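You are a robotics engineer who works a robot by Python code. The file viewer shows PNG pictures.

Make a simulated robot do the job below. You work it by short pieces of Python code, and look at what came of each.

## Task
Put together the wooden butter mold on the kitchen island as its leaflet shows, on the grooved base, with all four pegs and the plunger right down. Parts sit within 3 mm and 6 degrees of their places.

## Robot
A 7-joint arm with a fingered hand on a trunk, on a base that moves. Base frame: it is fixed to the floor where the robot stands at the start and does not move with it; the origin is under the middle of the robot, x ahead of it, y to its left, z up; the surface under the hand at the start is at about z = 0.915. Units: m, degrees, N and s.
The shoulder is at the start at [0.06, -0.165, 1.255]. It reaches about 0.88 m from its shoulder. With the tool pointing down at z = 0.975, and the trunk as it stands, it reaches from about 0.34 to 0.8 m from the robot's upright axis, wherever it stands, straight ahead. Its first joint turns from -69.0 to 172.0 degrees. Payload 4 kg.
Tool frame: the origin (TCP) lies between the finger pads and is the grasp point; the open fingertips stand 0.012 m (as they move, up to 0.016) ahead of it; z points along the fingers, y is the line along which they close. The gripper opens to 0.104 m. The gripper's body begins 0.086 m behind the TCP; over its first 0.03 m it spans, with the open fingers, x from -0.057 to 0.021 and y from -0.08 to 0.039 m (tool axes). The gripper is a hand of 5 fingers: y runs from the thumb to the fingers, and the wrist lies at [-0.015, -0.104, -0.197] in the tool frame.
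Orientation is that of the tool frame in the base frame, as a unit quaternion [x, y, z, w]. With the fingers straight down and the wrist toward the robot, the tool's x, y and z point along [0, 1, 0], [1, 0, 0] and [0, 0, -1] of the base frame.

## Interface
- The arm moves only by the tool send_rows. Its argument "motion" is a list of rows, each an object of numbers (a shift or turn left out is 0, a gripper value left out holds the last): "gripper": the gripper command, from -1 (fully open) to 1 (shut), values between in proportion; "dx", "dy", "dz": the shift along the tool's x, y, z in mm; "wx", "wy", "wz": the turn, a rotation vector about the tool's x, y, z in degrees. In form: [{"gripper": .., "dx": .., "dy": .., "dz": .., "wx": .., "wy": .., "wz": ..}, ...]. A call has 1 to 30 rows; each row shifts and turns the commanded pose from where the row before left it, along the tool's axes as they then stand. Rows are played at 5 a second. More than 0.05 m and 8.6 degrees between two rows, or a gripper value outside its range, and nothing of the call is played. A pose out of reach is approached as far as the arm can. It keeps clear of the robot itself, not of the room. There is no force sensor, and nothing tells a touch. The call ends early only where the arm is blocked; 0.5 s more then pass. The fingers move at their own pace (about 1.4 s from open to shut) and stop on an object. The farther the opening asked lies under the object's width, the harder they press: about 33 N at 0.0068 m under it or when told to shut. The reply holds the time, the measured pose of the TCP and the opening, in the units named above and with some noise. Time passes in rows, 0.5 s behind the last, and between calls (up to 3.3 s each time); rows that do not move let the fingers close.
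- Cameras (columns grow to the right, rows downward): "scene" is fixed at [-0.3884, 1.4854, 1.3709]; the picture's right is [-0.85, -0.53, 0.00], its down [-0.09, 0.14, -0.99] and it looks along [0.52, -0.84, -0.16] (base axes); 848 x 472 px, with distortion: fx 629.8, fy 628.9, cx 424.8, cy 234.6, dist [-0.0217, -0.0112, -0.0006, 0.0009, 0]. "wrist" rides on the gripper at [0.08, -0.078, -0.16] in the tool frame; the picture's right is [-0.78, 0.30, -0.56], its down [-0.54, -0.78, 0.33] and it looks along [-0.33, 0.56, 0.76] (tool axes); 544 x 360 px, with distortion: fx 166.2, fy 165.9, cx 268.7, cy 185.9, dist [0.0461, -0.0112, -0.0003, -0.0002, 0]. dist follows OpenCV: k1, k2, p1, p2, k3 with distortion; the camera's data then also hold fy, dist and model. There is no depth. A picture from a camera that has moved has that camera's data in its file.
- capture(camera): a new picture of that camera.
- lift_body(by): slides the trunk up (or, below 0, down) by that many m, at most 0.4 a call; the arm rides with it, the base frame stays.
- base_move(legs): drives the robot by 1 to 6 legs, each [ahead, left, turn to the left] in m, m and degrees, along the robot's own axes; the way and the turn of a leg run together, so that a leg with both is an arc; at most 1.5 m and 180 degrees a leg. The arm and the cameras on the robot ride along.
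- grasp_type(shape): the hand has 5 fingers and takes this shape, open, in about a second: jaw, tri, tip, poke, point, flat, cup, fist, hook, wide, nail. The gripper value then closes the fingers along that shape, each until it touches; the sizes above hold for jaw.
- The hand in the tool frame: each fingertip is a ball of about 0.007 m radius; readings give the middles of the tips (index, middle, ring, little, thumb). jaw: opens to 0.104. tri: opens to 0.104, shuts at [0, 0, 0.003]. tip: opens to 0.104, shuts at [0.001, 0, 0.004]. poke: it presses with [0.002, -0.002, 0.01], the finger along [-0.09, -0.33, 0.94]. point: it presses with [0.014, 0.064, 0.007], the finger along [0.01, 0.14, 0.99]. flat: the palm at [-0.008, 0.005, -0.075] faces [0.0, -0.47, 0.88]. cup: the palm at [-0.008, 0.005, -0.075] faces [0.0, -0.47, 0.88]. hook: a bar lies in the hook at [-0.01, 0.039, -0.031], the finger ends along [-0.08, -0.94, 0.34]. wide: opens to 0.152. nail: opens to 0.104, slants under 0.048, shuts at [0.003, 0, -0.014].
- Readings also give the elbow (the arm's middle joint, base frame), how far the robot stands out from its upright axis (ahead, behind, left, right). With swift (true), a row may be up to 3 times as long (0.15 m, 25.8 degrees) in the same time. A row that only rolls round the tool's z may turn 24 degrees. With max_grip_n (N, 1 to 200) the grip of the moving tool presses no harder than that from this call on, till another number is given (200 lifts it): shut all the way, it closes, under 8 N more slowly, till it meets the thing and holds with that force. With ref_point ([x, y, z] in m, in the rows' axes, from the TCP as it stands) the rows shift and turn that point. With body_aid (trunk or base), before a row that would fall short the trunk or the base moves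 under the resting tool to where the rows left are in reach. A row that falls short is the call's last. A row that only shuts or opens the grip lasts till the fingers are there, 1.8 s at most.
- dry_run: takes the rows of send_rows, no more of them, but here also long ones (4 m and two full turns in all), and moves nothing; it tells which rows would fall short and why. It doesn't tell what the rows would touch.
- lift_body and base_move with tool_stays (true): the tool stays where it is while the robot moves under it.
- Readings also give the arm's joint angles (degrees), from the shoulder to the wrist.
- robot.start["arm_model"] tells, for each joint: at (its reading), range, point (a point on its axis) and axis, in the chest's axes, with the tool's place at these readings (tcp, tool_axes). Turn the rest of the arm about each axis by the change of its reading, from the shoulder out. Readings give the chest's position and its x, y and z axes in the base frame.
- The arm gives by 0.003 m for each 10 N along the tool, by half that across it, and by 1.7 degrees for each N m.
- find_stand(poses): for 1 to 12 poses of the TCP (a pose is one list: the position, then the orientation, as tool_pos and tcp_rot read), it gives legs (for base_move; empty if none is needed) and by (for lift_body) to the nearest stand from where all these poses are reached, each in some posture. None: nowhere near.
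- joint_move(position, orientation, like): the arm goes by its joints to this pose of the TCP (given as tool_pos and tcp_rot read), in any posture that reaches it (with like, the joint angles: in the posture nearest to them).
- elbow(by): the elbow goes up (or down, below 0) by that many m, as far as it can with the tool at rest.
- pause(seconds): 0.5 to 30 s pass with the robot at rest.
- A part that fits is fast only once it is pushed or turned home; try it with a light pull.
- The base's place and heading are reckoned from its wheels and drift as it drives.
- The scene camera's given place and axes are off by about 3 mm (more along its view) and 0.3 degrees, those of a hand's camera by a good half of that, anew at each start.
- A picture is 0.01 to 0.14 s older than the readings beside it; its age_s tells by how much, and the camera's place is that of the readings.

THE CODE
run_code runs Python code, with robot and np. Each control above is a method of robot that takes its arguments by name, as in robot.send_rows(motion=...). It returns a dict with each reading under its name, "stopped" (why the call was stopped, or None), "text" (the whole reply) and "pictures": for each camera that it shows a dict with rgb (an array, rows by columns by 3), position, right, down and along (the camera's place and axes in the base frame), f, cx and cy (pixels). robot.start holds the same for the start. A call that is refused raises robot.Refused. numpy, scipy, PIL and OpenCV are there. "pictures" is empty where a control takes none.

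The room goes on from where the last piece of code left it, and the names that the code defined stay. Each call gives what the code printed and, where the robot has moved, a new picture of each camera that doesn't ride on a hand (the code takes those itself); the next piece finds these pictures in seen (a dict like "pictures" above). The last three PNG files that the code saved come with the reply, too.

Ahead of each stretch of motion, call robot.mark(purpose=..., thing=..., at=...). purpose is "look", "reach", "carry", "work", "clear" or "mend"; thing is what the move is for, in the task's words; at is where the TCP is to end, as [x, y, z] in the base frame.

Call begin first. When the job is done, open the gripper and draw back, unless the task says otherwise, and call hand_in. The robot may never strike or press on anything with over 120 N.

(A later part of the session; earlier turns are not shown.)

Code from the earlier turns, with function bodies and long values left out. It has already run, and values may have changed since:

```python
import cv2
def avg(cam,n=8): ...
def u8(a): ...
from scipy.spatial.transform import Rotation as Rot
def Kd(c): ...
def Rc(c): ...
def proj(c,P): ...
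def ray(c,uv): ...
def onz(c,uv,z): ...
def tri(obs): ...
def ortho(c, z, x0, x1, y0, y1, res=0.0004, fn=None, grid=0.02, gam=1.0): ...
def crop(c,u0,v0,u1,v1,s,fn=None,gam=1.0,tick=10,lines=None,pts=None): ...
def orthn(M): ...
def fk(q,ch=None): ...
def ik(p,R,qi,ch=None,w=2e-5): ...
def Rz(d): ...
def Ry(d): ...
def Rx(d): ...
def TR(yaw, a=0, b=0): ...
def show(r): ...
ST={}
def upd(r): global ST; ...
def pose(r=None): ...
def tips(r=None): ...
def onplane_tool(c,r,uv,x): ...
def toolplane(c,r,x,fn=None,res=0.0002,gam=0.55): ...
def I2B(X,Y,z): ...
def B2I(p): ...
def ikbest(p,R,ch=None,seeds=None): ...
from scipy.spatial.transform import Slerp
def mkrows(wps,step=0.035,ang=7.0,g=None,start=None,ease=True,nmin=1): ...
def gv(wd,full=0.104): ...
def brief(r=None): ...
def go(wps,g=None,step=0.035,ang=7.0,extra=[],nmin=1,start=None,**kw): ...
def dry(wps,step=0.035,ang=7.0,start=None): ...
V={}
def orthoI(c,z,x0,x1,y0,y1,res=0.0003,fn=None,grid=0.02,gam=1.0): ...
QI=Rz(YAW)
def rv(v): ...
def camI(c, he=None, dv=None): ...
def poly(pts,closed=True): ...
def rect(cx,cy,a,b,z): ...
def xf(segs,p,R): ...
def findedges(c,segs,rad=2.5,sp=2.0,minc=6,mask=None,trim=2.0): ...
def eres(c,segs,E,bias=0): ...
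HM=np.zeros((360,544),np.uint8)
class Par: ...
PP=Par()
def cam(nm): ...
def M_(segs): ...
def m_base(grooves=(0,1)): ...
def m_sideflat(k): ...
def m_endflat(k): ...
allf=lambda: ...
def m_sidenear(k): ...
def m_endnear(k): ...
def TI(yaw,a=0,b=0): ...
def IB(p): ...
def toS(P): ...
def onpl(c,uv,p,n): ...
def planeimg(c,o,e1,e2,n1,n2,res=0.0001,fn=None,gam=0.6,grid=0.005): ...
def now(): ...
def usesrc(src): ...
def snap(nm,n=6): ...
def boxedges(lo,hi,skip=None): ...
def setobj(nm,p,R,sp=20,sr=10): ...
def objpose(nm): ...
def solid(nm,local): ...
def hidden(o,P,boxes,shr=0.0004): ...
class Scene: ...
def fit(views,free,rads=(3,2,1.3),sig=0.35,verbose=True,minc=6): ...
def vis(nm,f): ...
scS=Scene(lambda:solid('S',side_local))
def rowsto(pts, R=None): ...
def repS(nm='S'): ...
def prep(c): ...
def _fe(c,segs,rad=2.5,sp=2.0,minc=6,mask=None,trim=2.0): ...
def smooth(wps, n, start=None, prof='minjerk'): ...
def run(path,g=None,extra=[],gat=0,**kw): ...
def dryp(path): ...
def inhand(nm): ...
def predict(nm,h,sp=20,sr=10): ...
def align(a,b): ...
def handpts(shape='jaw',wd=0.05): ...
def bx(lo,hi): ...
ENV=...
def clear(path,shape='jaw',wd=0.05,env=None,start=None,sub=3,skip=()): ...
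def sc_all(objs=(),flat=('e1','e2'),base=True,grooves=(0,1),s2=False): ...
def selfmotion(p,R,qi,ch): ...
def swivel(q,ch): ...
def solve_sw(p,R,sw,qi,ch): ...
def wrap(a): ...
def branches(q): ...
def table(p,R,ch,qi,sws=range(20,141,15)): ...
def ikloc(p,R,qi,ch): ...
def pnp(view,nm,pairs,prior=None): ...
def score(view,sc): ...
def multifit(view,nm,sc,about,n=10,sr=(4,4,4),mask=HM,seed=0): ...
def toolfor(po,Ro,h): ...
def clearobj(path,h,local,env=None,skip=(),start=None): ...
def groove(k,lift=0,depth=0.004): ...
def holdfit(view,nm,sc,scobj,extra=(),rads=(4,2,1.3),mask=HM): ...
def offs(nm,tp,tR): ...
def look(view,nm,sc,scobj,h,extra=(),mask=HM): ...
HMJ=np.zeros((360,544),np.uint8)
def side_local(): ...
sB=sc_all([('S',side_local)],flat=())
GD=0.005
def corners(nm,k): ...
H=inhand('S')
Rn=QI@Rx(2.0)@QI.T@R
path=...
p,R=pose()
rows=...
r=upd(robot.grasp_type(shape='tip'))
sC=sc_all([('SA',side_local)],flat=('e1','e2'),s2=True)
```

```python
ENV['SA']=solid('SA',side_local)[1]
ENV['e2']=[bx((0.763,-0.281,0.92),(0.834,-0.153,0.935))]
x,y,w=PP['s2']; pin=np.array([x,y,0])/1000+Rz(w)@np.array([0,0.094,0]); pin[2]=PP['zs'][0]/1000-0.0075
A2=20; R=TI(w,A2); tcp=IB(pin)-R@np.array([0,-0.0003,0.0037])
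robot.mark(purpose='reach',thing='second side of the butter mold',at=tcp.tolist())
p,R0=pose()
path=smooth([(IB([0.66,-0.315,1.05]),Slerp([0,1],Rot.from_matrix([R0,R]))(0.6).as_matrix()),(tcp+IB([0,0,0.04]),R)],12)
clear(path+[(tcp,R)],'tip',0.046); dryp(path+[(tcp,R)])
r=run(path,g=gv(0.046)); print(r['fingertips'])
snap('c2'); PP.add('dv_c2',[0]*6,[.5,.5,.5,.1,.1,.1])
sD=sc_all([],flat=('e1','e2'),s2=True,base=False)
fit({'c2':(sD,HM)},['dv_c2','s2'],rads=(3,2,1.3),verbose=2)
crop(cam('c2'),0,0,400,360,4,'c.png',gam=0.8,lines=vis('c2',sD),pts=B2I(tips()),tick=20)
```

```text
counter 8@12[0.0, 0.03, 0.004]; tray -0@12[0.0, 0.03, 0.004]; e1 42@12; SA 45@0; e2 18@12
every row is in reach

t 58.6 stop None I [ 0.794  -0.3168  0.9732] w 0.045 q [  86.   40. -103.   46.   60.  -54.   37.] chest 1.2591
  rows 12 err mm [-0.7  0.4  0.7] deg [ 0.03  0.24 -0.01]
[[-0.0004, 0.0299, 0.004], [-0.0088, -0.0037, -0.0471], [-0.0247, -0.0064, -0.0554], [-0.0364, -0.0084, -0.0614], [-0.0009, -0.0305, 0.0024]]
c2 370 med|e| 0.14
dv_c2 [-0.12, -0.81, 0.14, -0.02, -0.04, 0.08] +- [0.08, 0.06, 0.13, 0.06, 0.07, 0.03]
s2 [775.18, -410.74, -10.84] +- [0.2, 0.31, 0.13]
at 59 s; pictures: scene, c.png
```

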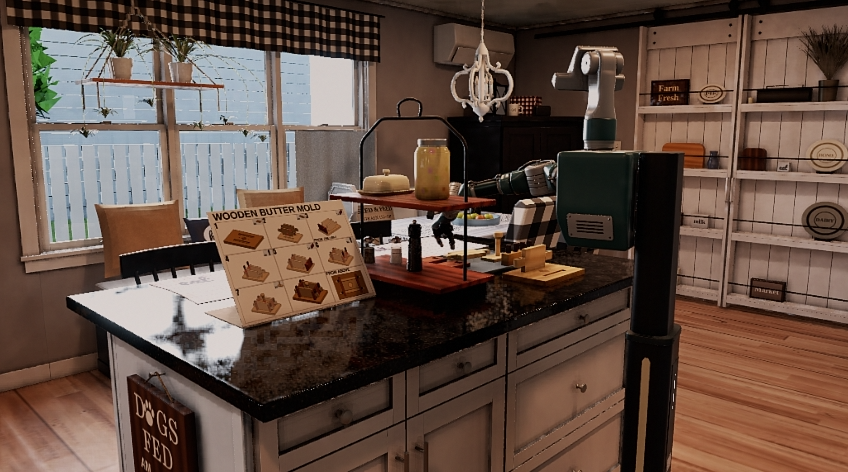

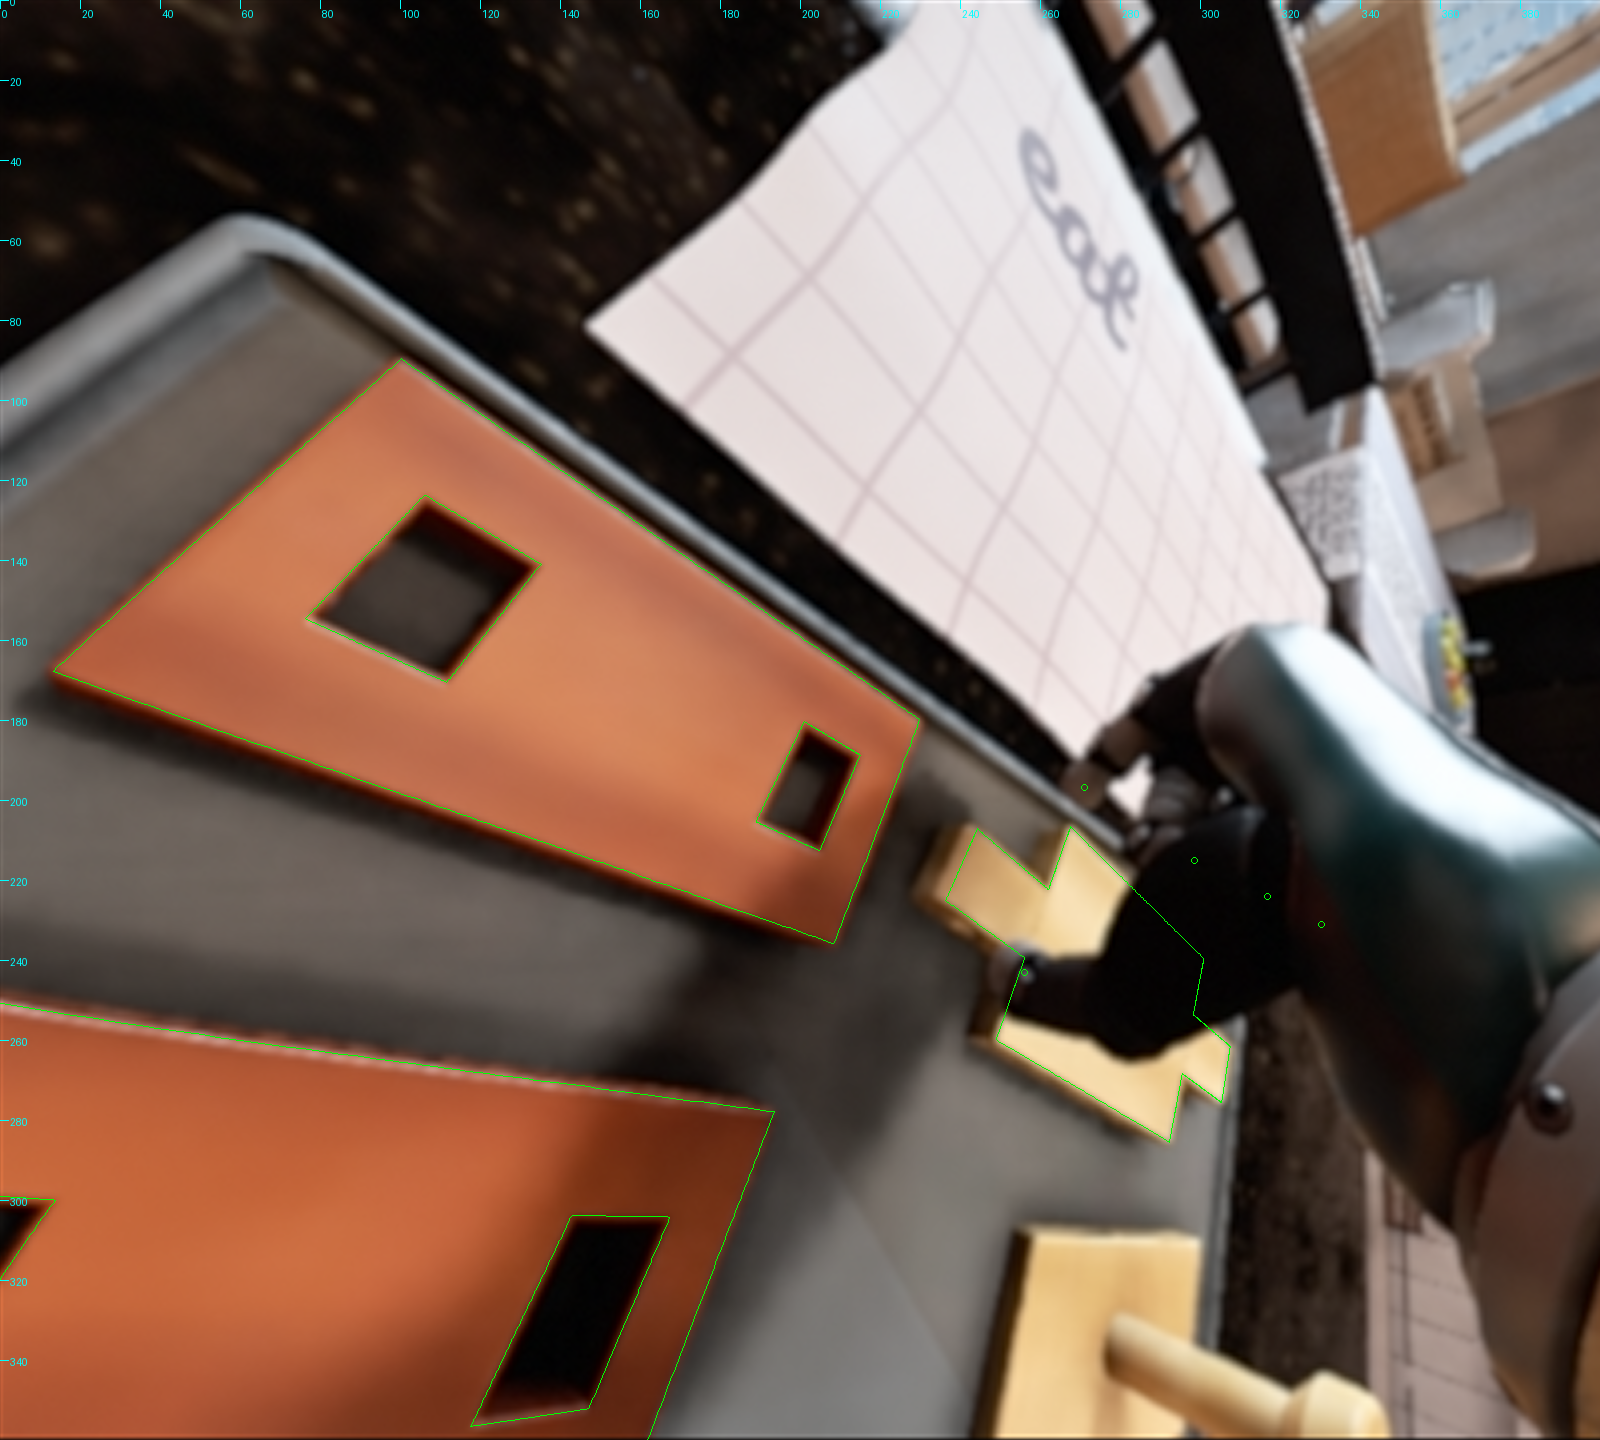

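```python
ZT=0.9208
c=cam('c2')
orthoI(dict(V['c2']),ZT,0.74,0.88,-0.40,-0.11,0.0002,'o.png',grid=0.01,gam=0.7)
print(tri([(c,(63,64)),(cam('a6'),(157,12))]), onz(c,(73,76),ZT), onz(cam('a6'),(155,18),ZT))
crop(c,20,40,130,120,12,'c.png',gam=0.7)
```

```text
(array([ 0.83946238, -0.13563534,  0.92823689]), [array([1.51, 2.05]), array([-0.13, -1.02])]) [ 0.84074126 -0.13973058  0.9208    ] [ 0.8356474  -0.14110868  0.9208    ]
at 59 s; pictures: o.png, c.png
```

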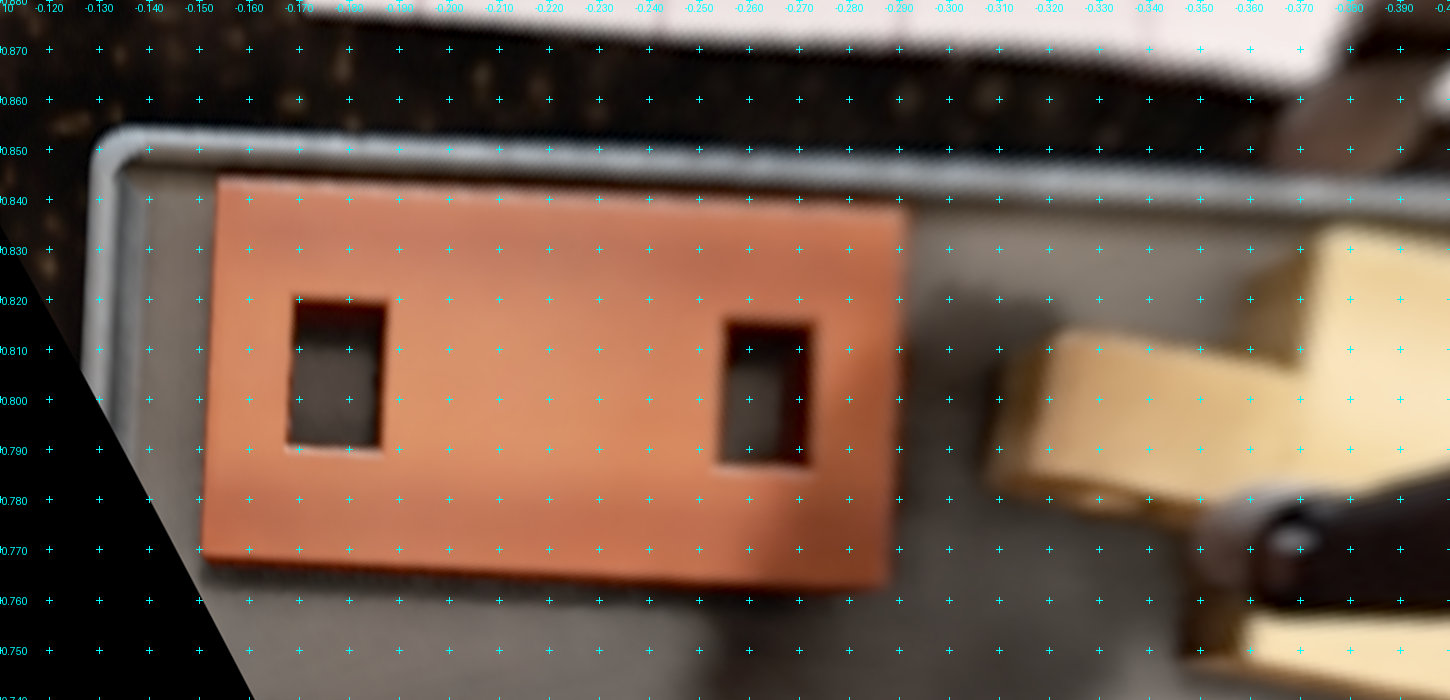

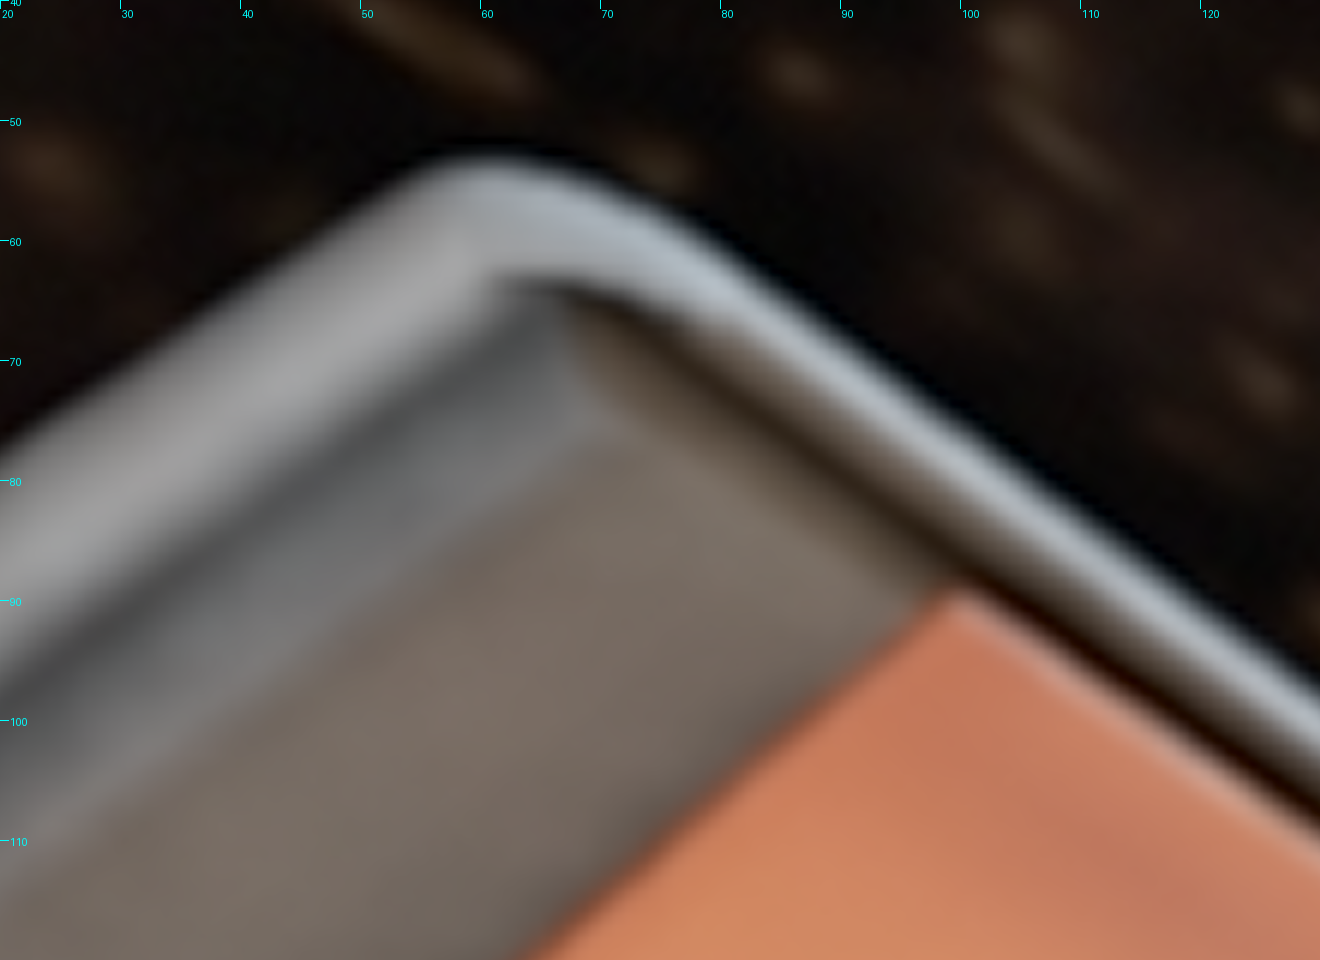

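```python
x,y,w=PP['s2']; pin=np.array([x,y,0])/1000+Rz(w)@np.array([0,0.0935,0]); pin[2]=ZT+0.0085
dv=B2I(PP['dv_c2'][:3])/1000; print(dv)
R=TI(w,A2); tcp=IB(pin-0.5*dv)-R@np.array([0,-0.0003,0.0037])
path=smooth([(tcp,R)],5); r=run(path,g=gv(0.043)); print(B2I(tips())[[0,4]],pin)
snap('c3'); PP.add('dv_c3',[0]*6,[1,1,1,.1,.1,.1]); fit({'c3':(sD,HM)},['dv_c3'],rads=(3,2,1.3),verbose=2)
crop(cam('c3'),180,150,320,290,10,'c.png',gam=0.7,lines=vis('c3',sD),pts=B2I(tips()))
```

```text
[ 0.00002535 -0.00081439  0.00014287]
t 59.8 stop None I [ 0.7962 -0.3183  0.9325] w 0.0437 q [  82.   38. -103.   41.   59.  -50.   37.] chest 1.2592
  rows 5 err mm [ 3.  -0.9 -0.2] deg [ 0.1   0.01 -0.39]
[[ 0.82393093 -0.32562516  0.92889415]
 [ 0.76779438 -0.31413447  0.92986467]] [ 0.79276344 -0.31890922  0.9293    ]
c3 334 med|e| 0.17
dv_c3 [0.24, -0.07, 0.46, 0.09, -0.15, 0.1] +- [0.06, 0.03, 0.09, 0.05, 0.06, 0.03]
at 60 s; pictures: scene, c.png
```

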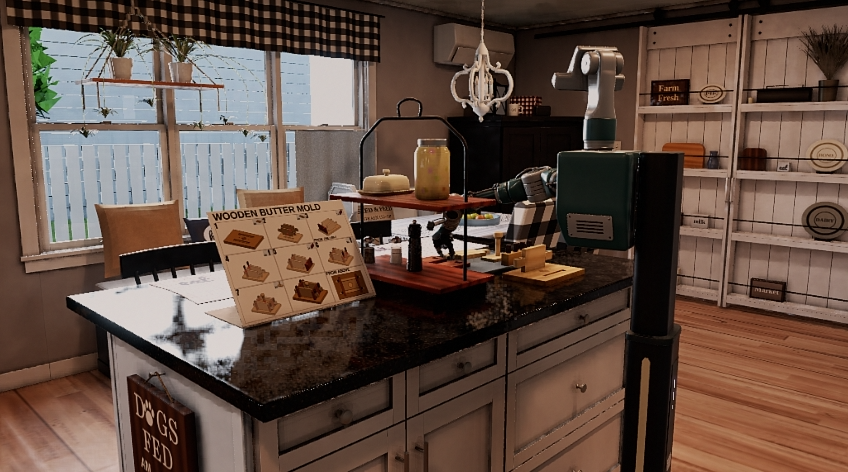

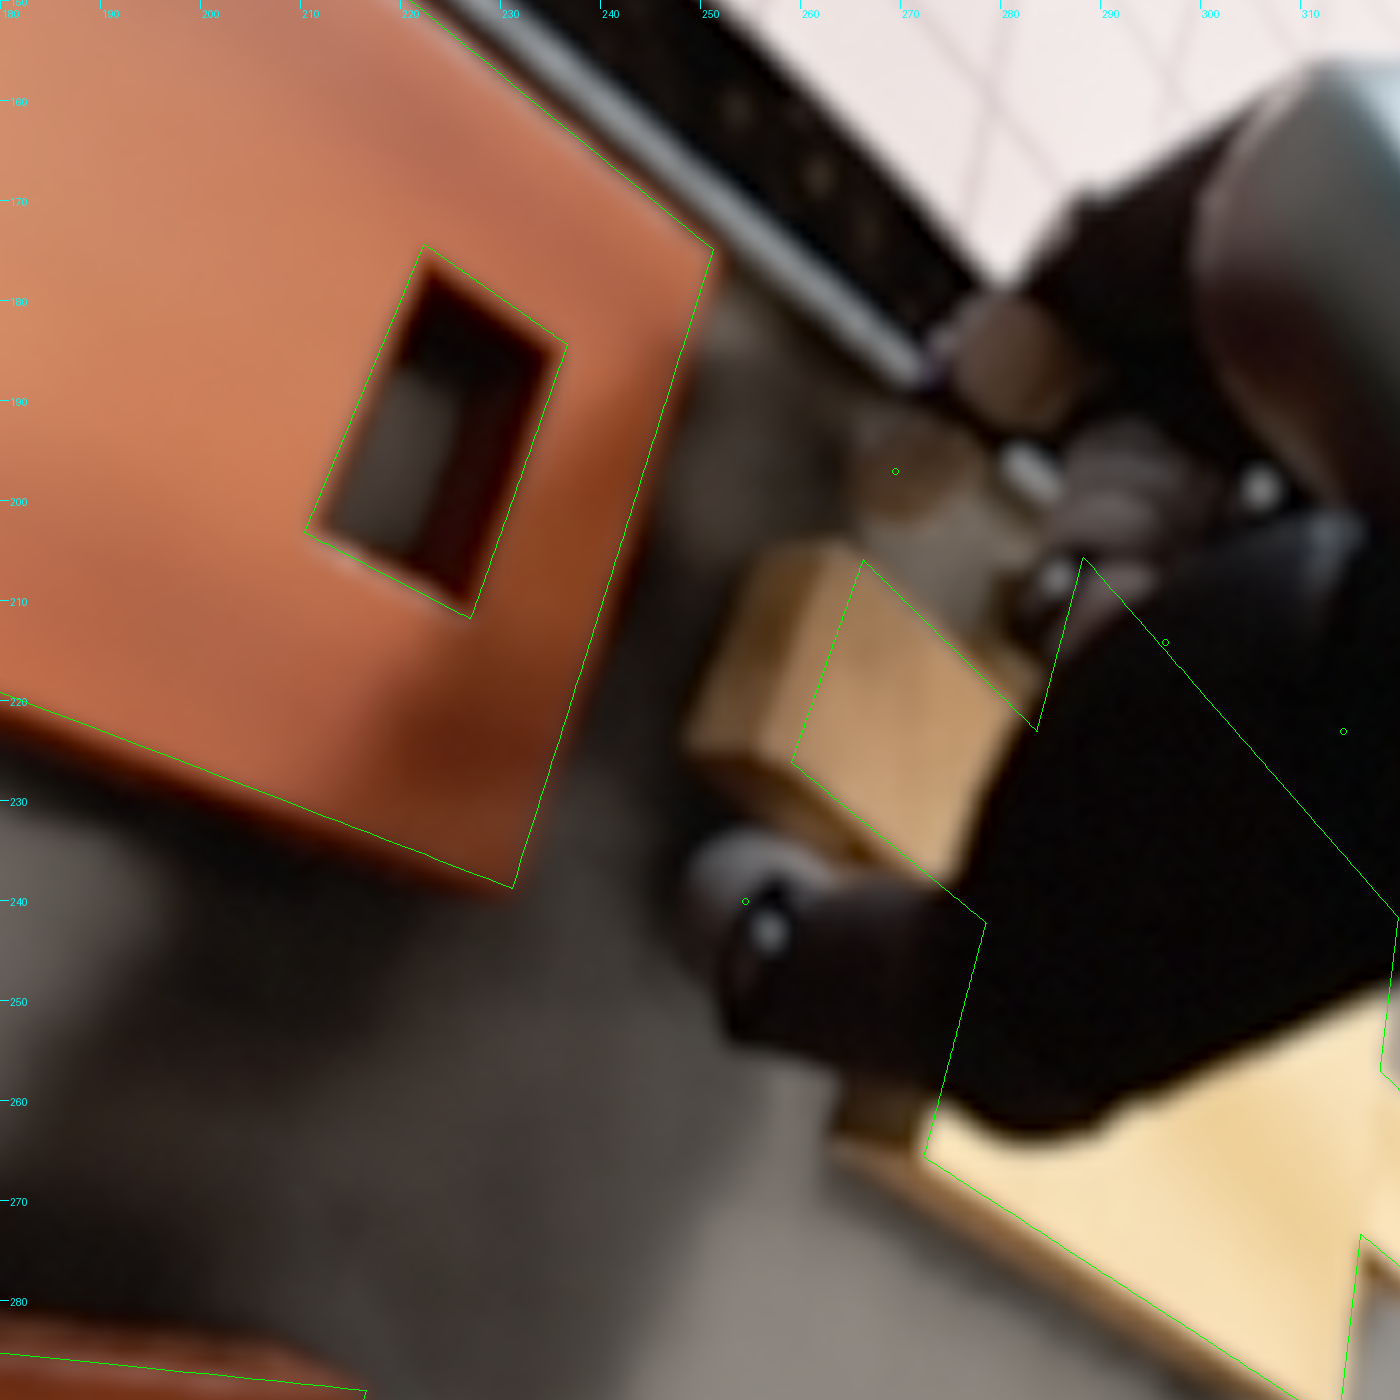

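```python
r=upd(robot.send_rows(motion=[{'dy':-2.8,'gripper':1},{},{},{}],max_grip_n=7)); brief(); print(r['fingertips'])
print(B2I(tips())[[0,4]])
if ST['gripper_width']<0.0275 and ST['gripper_width']>0.015:
    robot.mark(purpose='carry',thing='second side: stand it on end to regrip it',at=IB([0.598,-0.233,1.124]).tolist())
    p,R=pose(); R1=TI(w,2); sl=Slerp([0,1],Rot.from_matrix([R,R1])); Ld=Rz(w)@[0,-1,0]
    zs_=[0.006,0.022,0.045,0.072,0.1,0.127,0.15,0.168,0.181,0.190,0.196,0.201,0.207,0.214]
    path=[(p+IB(Ld*0.06*(k/13)**1.5)+[0,0,zz],sl(min(1,k/11)).as_matrix()) for k,zz in enumerate(zs_)]
    clear(path,'tip',0.026); dryp(path); r=run(path); print(r['fingertips'])
    snap('c4'); pc=B2I(tips()[[0,4]].mean(0)); Rb=Rz(w)@Rx(90)
    setobj('S',pc+Rb@np.array([0,-0.095,0]),Rb); multifit('c4','S',scS,pc,n=6,sr=(4,1,2)); repS()
    crop(cam('c4'),150,130,330,290,8,'c.png',gam=0.7,lines=vis('c4',scS),pts=B2I(tips()))
```

```text
t 61.1 stop None I [ 0.793  -0.3175  0.9335] w 0.0204 q [  82.   39. -103.   43.   58.  -51.   38.] chest 1.2606
[[0.0008, 0.0189, 0.0049], [-0.0088, -0.0037, -0.0471], [-0.0247, -0.0064, -0.0554], [-0.0364, -0.0084, -0.0614], [-0.0008, -0.0202, 0.0033]]
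[[ 0.8113392  -0.32211501  0.92871635]
 [ 0.77279135 -0.31543803  0.93056335]]
counter 11@0[0.0, 0.02, 0.004]; tray 3@0[0.0, 0.02, 0.004]; e1 48@0; e2 21@0
every row is in reach

t 64.4 stop None I [ 0.7818 -0.3781  1.1438] w 0.0191 q [100.  51. -91.  44.  79. -63.  15.] chest 1.2587
  rows 14 err mm [ 0.1 -1.6 -3.7] deg [ 0.02 -0.04  0.27]
[[0.0018, 0.0147, 0.0043], [-0.0079, -0.0027, -0.0583], [-0.0247, -0.0049, -0.0653], [-0.0371, -0.0053, -0.07], [0.0, -0.0175, 0.0023]]
c4 108 med|e| 0.12
S [777.77, -382.67, 1045.51, -0.01, -0.02, 0.01] +- [0.25, 0.45, 1.14, 0.16, 0.2, 0.26]
score 89.17494918846477
pos [ 0.7778 -0.3827  1.0455] 
U [ 0.9827 -0.1824 -0.0334] L [0.047  0.0708 0.9964] N [-0.1793 -0.9807  0.0781]
tips in board [[14.7, 94.7, 0.5], [-4.8, 156.2, 12.9], [-7.3, 162.4, 30.0], [-7.9, 166.5, 42.6], [-17.6, 95.6, 2.3]]
at 64 s; pictures: scene, c.png
```

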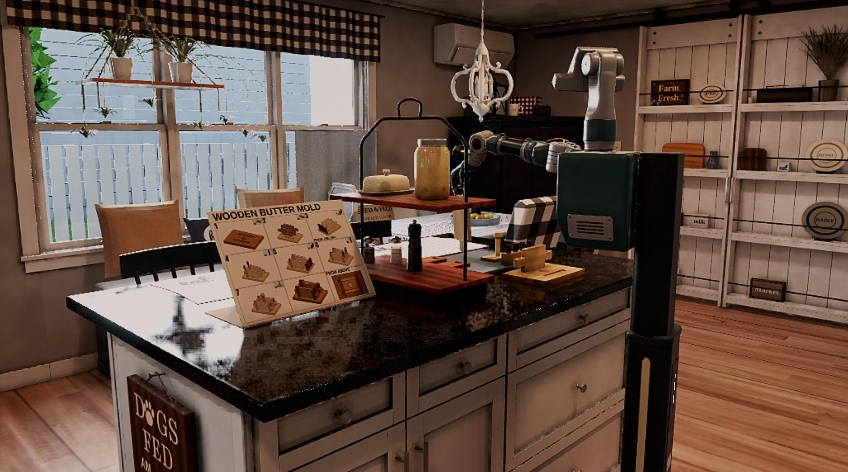

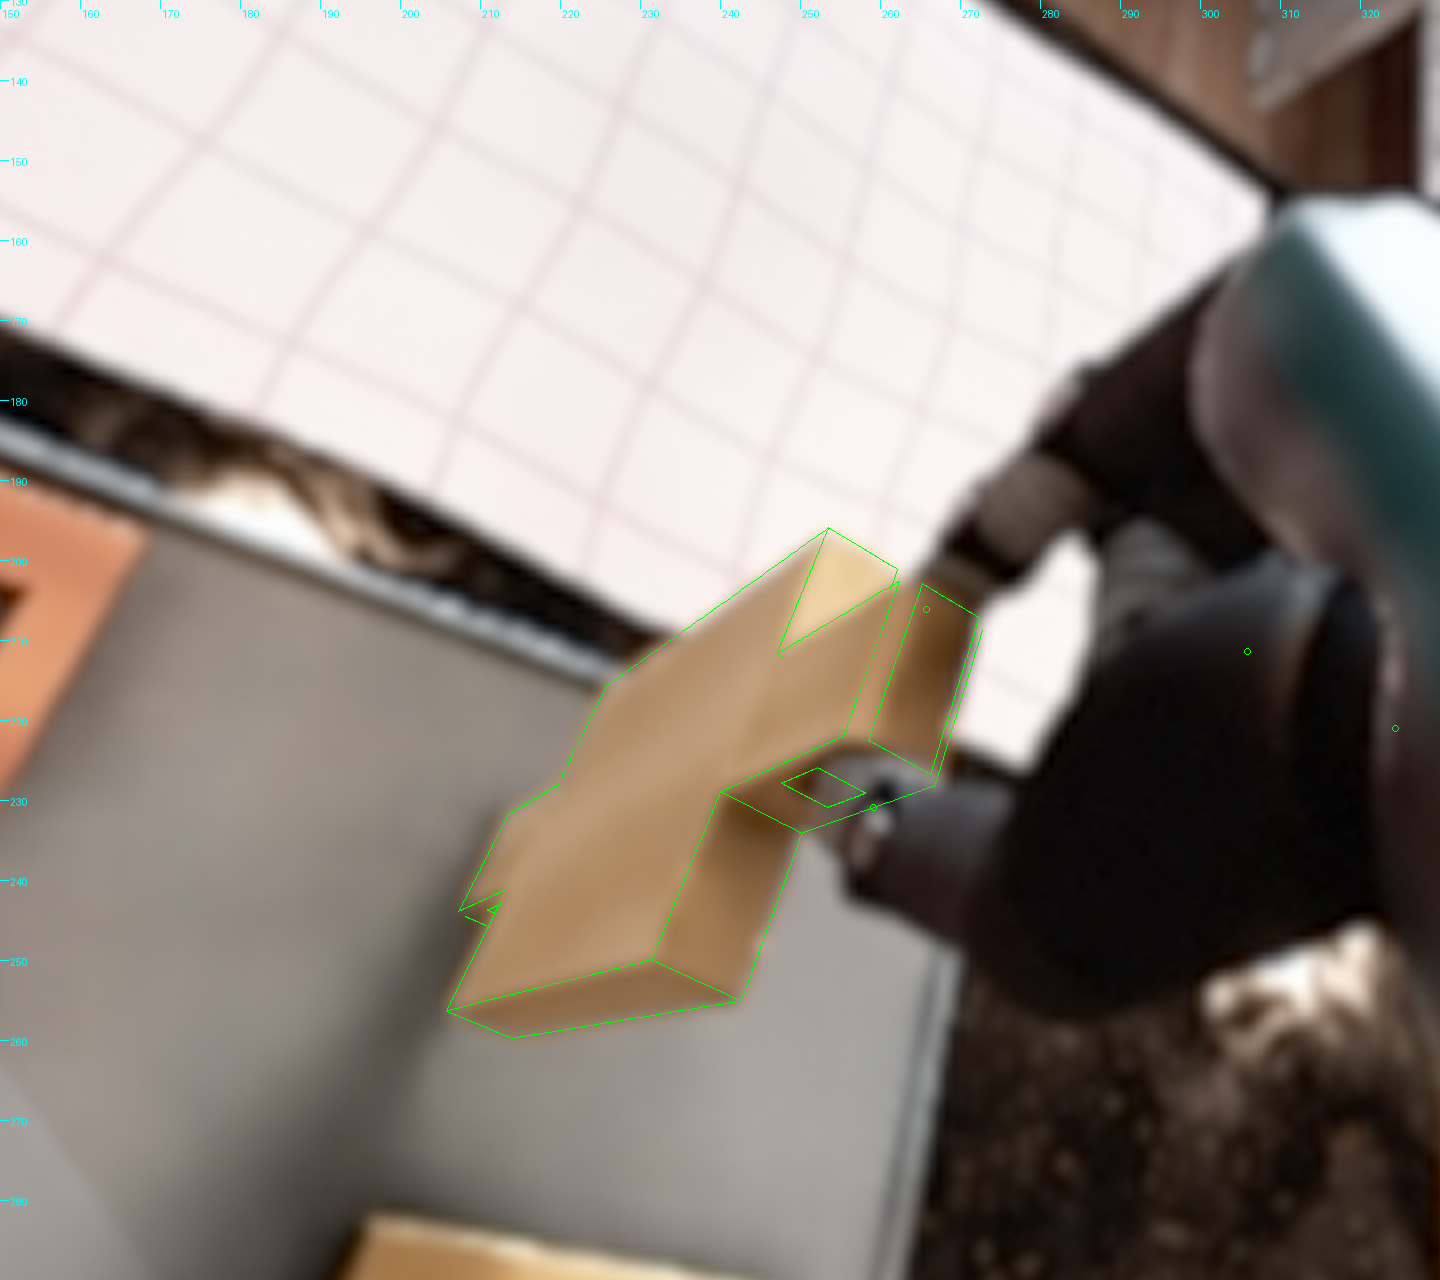

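```python
po,Ro=objpose('S'); setobj('S',po,Ro@Rx(180),4,6); H=inhand('S')
def standpose(X,Y,psi,lift=0,half=0.1036): return np.array([X,Y,ZT+half+lift]),Rz(psi)@Rx(-90)
def regrip(X,Y,zc,psi,be,din=0.0185):
    Uh=Rz(psi)@[1,0,0]; return IB(np.array([X,Y,zc+0.004])-Uh*din),TI(psi-90,-(90-be))
def swingwps(p,R,tg,Rg,psi,back=0.06):
    Uh=Rz(psi)@[1,0,0]; sl=Slerp([0,1],Rot.from_matrix([R,Rg])); pre=tg-Rg[:,2]*back+[0,0,0.005]
    return [(p+[0,0,0.028],R),(p+IB(-Uh*0.045+[0,0,0.036]),sl(0.2).as_matrix()),(p+IB(-Uh*0.08+[0,0,0.0]),sl(0.62).as_matrix()),(pre,Rg)]
for X,Y in [(0.6,-0.233),(0.61,-0.25)]:
  for psi in [30,45,60]:
    ps,Rs=toolfor(*standpose(X,Y,psi),H)
    out=[]
    for be in [15,22,30]:
        tg,Rg=regrip(X,Y,1.0244,psi,be)
        t=robot.dry_run(motion=rowsto([(ps,Rs)]+swingwps(ps,Rs,tg,Rg,psi)+[(tg,Rg)]))['text']
        out.append('ok' if 'every row' in t else t[:90])
    print(X,Y,psi,out)
```

```text
0.6 -0.233 30 ['ok', 'ok', 'ok']
0.6 -0.233 45 ['ok', 'ok', 'ok']
0.6 -0.233 60 ['ok', 'ok', 'ok']
0.61 -0.25 30 ['ok', 'ok', 'ok']
0.61 -0.25 45 ['ok', 'ok', 'ok']
0.61 -0.25 60 ['ok', 'ok', 'ok']
at 64 s; pictures: scene
```

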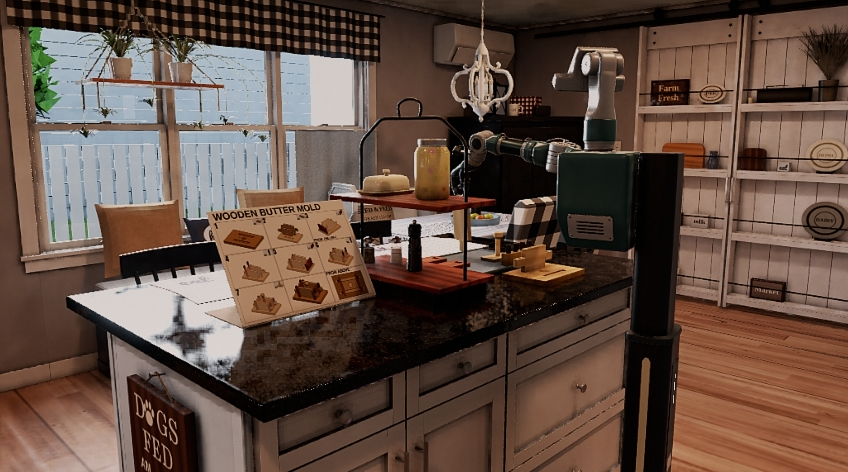

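```python
PSI=42
ps,Rs=toolfor(*standpose(0.605,-0.235,PSI,0.006),H)
p,R=pose(); sl=Slerp([0,1],Rot.from_matrix([R,Rs]))
path=smooth([(IB([0.68,-0.325,1.15]),sl(0.5).as_matrix()),(IB([0.62,-0.262,1.143]),sl(0.9).as_matrix()),(ps,Rs)],14)
clear(path,'tip',0.026); clearobj(path,H,side_local); dryp(path)
r=run(path); print(r['fingertips'])
sE=sc_all([('S',side_local)],flat=('e1','e2'))
HMT=np.zeros((360,544),np.uint8)
cv2.fillPoly(HMT,[np.int32([(544,240),(470,225),(420,218),(370,180),(330,152),(305,152),(298,160),(280,172),(264,196),(262,203),(274,208),(283,205),(280,215),(274,226),(262,222),(252,223),(250,235),(256,244),(268,249),(273,256),(283,260),(292,257),(300,253),(322,249),(335,290),(360,315),(365,360),(544,360)])],1)
look('c5','S',sE,scS,H,mask=HMT); repS(); po,Ro=objpose('S'); print('foot',po+Ro@[0,0.1036,0])
crop(cam('c5'),100,130,330,330,6,'c.png',gam=0.7,lines=vis('c5',sE),pts=B2I(tips()))
```

```text
obj: counter 13@13; tray 5@13; plunger 48@3; e1 14@9
every row is in reach

t 67.7 stop None I [ 0.6057 -0.2352  1.1304] w 0.0191 q [ 96.  76. -87.  93. 104. -63. -15.] chest 1.2589
  rows 14 err mm [-0.8  1.8  1.6] deg [ 0.21  0.43 -0.09]
[[0.0018, 0.0147, 0.0043], [-0.0079, -0.0027, -0.0583], [-0.0247, -0.0049, -0.0653], [-0.0371, -0.0053, -0.07], [0.0015, -0.0166, 0.0021]]
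c5 207 med|e| 0.14
S [602.07, -232.66, 1033.4, 0.69, 0.7, 0.34] +- [0.48, 0.31, 1.08, 0.18, 0.24, 0.28]
dv_c5 [-0.55, -0.58, 1.13, -0.01, -0.03, -0.01] +- [0.47, 0.48, 0.51, 0.13, 0.13, 0.05]
pos [ 0.6021 -0.2327  1.0334] 
U [ 0.7401  0.6724 -0.0041] L [-0.0198  0.0156 -0.9997] N [-0.6722  0.74    0.0249]
tips in board [[15.5, -93.3, -0.1], [-4.2, -155.0, -11.3], [-6.8, -161.5, -28.3], [-7.5, -165.8, -40.8], [-15.9, -94.4, -0.2]]
foot [ 0.60002192 -0.23104504  0.92983227]
at 68 s; pictures: scene, c.png
```

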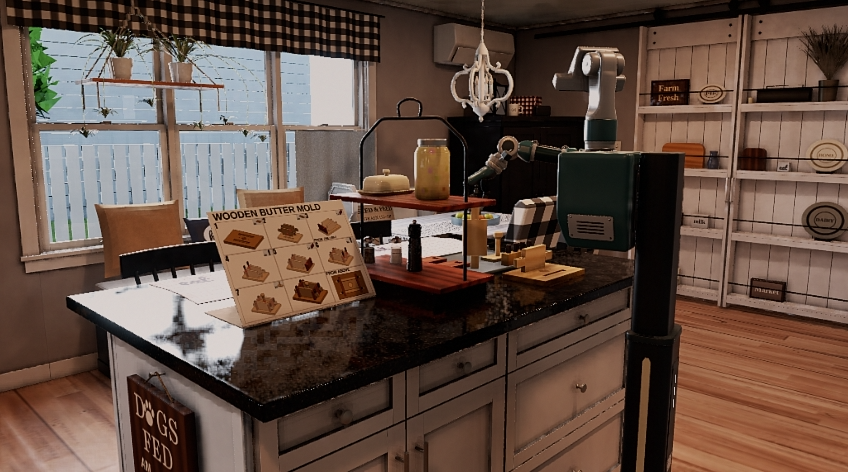

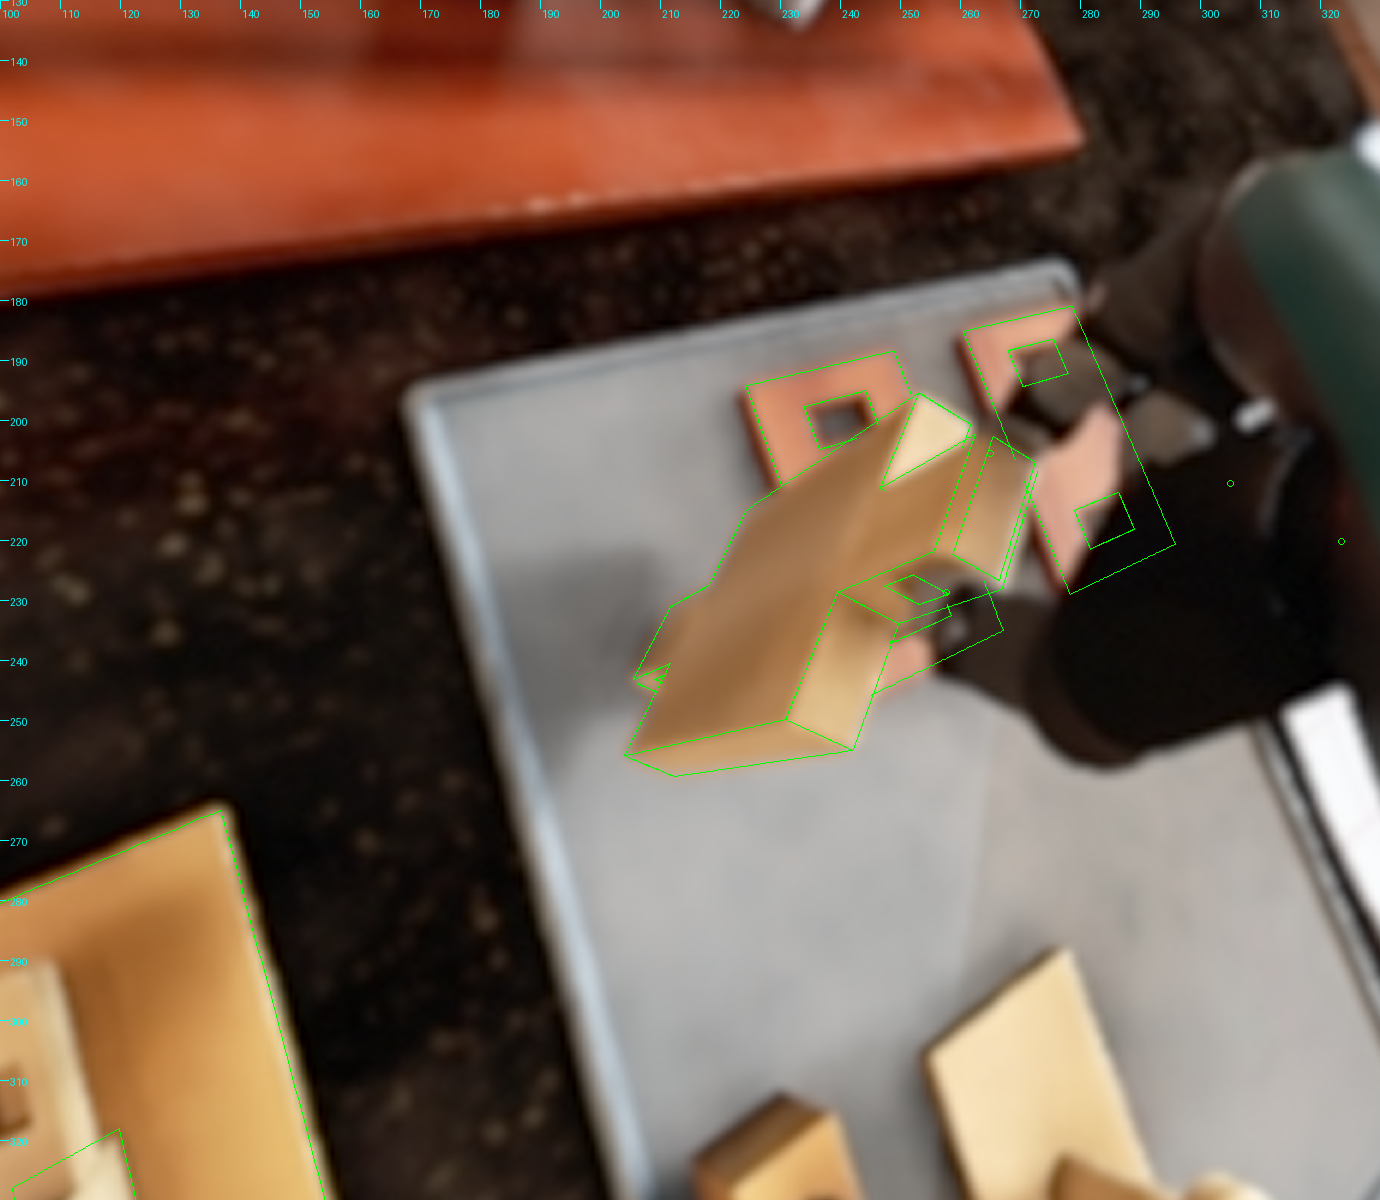

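```python
def setdown(nm,half,over=0.0008):
    po,Ro=objpose(nm); h=inhand(nm); p,R=pose()
    Rn=QI@align(Ro[:,1],np.array([0,0,-1.]))@QI.T@R
    foot=p+Rn@(h[0]+h[1]@[0,half,0]); dz=ZT-over-foot[2]; print('dz',dz)
    sl=Slerp([0,1],Rot.from_matrix([R,Rn]))
    return [(p+[0,0,dz*f],sl(g).as_matrix()) for f,g in [(0.15,0.5),(0.45,1),(0.7,1),(0.88,1),(1,1)]],h
path,H=setdown('S',0.1036)
r=run(path); print(r['fingertips'])
look('c6','S',sE,scS,H,mask=HMT); repS(); po,Ro=objpose('S'); print('foot',po+Ro@[0,0.1036,0])
crop(cam('c6'),180,170,300,280,11,'c.png',gam=0.7,lines=vis('c6',sE),pts=B2I(tips()))
S4=camI(avg('scene',4)); crop(S4,450,195,510,285,12,'s.png',gam=0.6)
```

```text
dz -0.00971869482698784
t 69.0 stop None I [ 0.6067 -0.2358  1.1223] w 0.0182 q [ 96.  76. -87.  94. 102. -60. -15.] chest 1.2589
  rows 5 err mm [ 1.  -0.6  1.6] deg [ 0.01 -0.38  0.06]
[[0.0018, 0.0147, 0.0043], [-0.0079, -0.0027, -0.0583], [-0.0247, -0.0049, -0.0653], [-0.0371, -0.0053, -0.07], [0.0009, -0.0165, 0.003]]
c6 208 med|e| 0.13
S [604.44, -232.79, 1024.67, 1.09, 0.33, -1.07] +- [0.48, 0.29, 1.01, 0.17, 0.23, 0.27]
dv_c6 [-0.52, -1.01, 0.04, -0.06, 0.01, 0.04] +- [0.47, 0.46, 0.42, 0.13, 0.12, 0.05]
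pos [ 0.6044 -0.2328  1.0247] 
U [0.7519 0.6591 0.0134] L [ 0.0011  0.0191 -0.9998] N [-0.6592  0.7518  0.0136]
tips in board [[15.8, -93.8, -0.5], [-3.1, -155.8, -10.9], [-5.3, -162.6, -27.8], [-5.7, -167.2, -40.3], [-15.4, -94.2, -1.7]]
foot [ 0.60455718 -0.23081211  0.92108588]
at 69 s; pictures: scene, c.png, s.png
```

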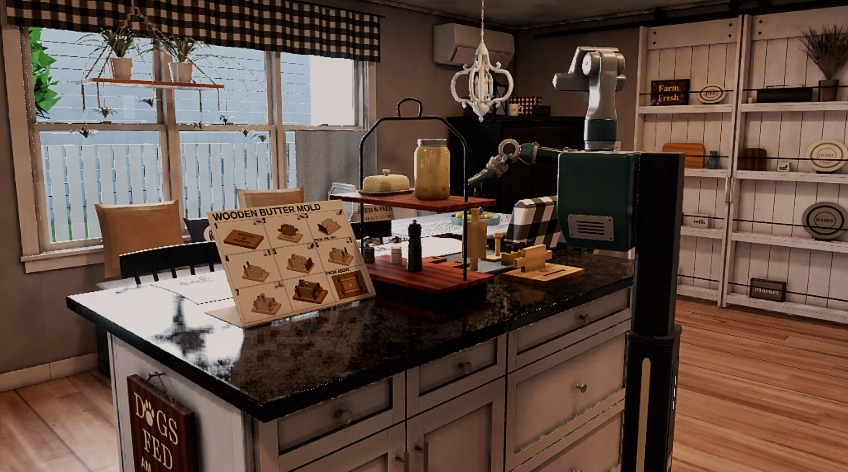

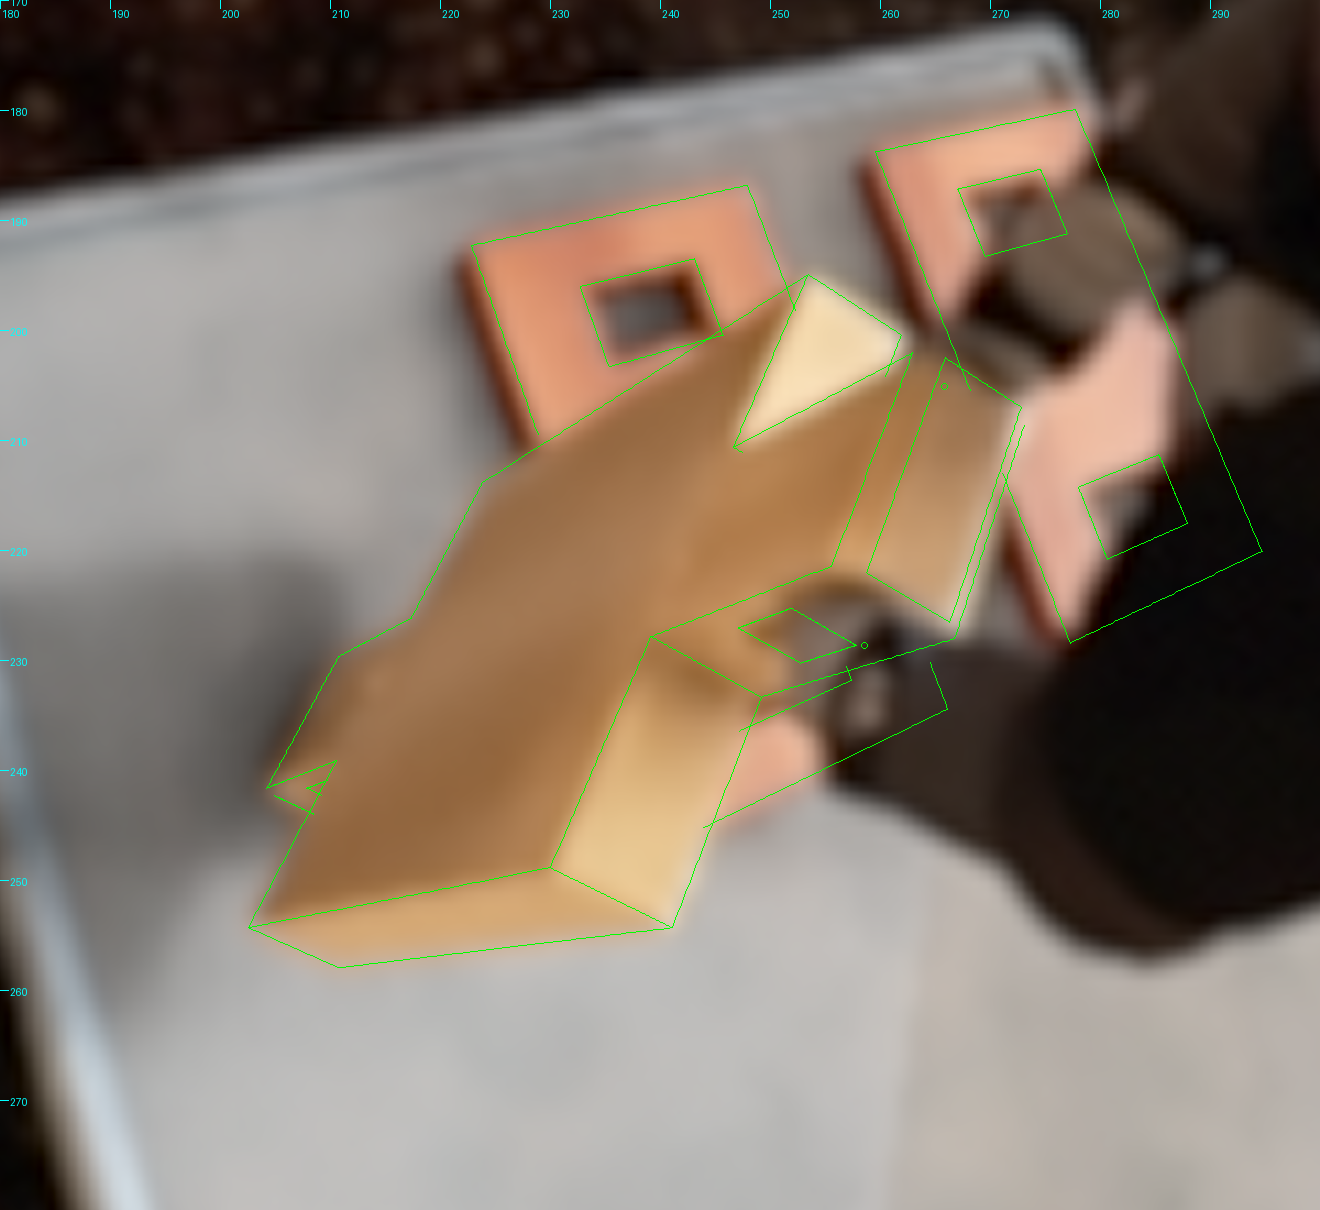

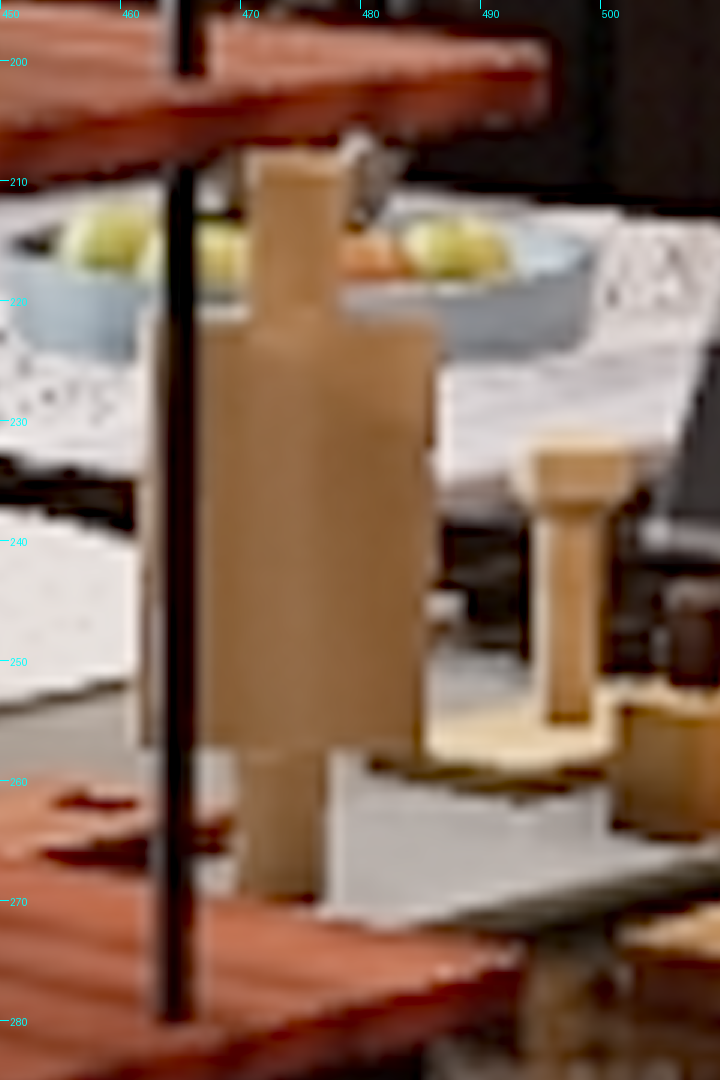

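```python
p,R=pose(); po,Ro=objpose('S'); sh=IB([Ro[0,1]*0.15,Ro[1,1]*0.15,-0.0006])
rows=rowsto([(p+sh*0.5,R),(p+sh,R)])+[{},{'gripper':gv(0.024)},{'gripper':gv(0.032)},{'gripper':gv(0.056)}]
r=upd(robot.send_rows(motion=rows)); brief(); print(r['fingertips'])
look('c7','S',sE,scS,None,mask=HM); repS(); po,Ro=objpose('S'); print('foot',po+Ro@[0,0.1036,0])
crop(cam('c7'),180,170,300,280,11,'c.png',gam=0.7,lines=vis('c7',sE),pts=B2I(tips()))
```

```text
t 71.5 stop None I [ 0.6072 -0.2323  1.1215] w 0.0553 q [ 95.  76. -87.  95. 102. -60. -14.] chest 1.2589
[[-0.0001, 0.0349, 0.0044], [-0.0093, -0.0038, -0.0469], [-0.0251, -0.0073, -0.0549], [-0.036, -0.008, -0.0622], [0.0008, -0.0359, 0.0034]]
c7 191 med|e| 0.14
S [603.77, -230.75, 1025.89, -1.05, -0.09, 0.03] +- [0.52, 0.31, 1.12, 0.17, 0.24, 0.3]
dv_c7 [-1.09, -0.82, 0.39, -0.02, 0.03, 0.1] +- [0.46, 0.47, 0.53, 0.13, 0.13, 0.06]
pos [ 0.6038 -0.2308  1.0259] 
U [0.7515 0.6597 0.0025] L [ 0.0026  0.0008 -1.    ] N [-0.6597  0.7515 -0.0012]
tips in board [[36.9, -92.4, -3.2], [-3.5, -142.1, -14.0], [-7.1, -149.6, -30.0], [-8.0, -156.6, -41.1], [-33.9, -91.0, -3.0]]
foot [ 0.60403948 -0.23067403  0.92229222]
at 72 s; pictures: scene, c.png
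```

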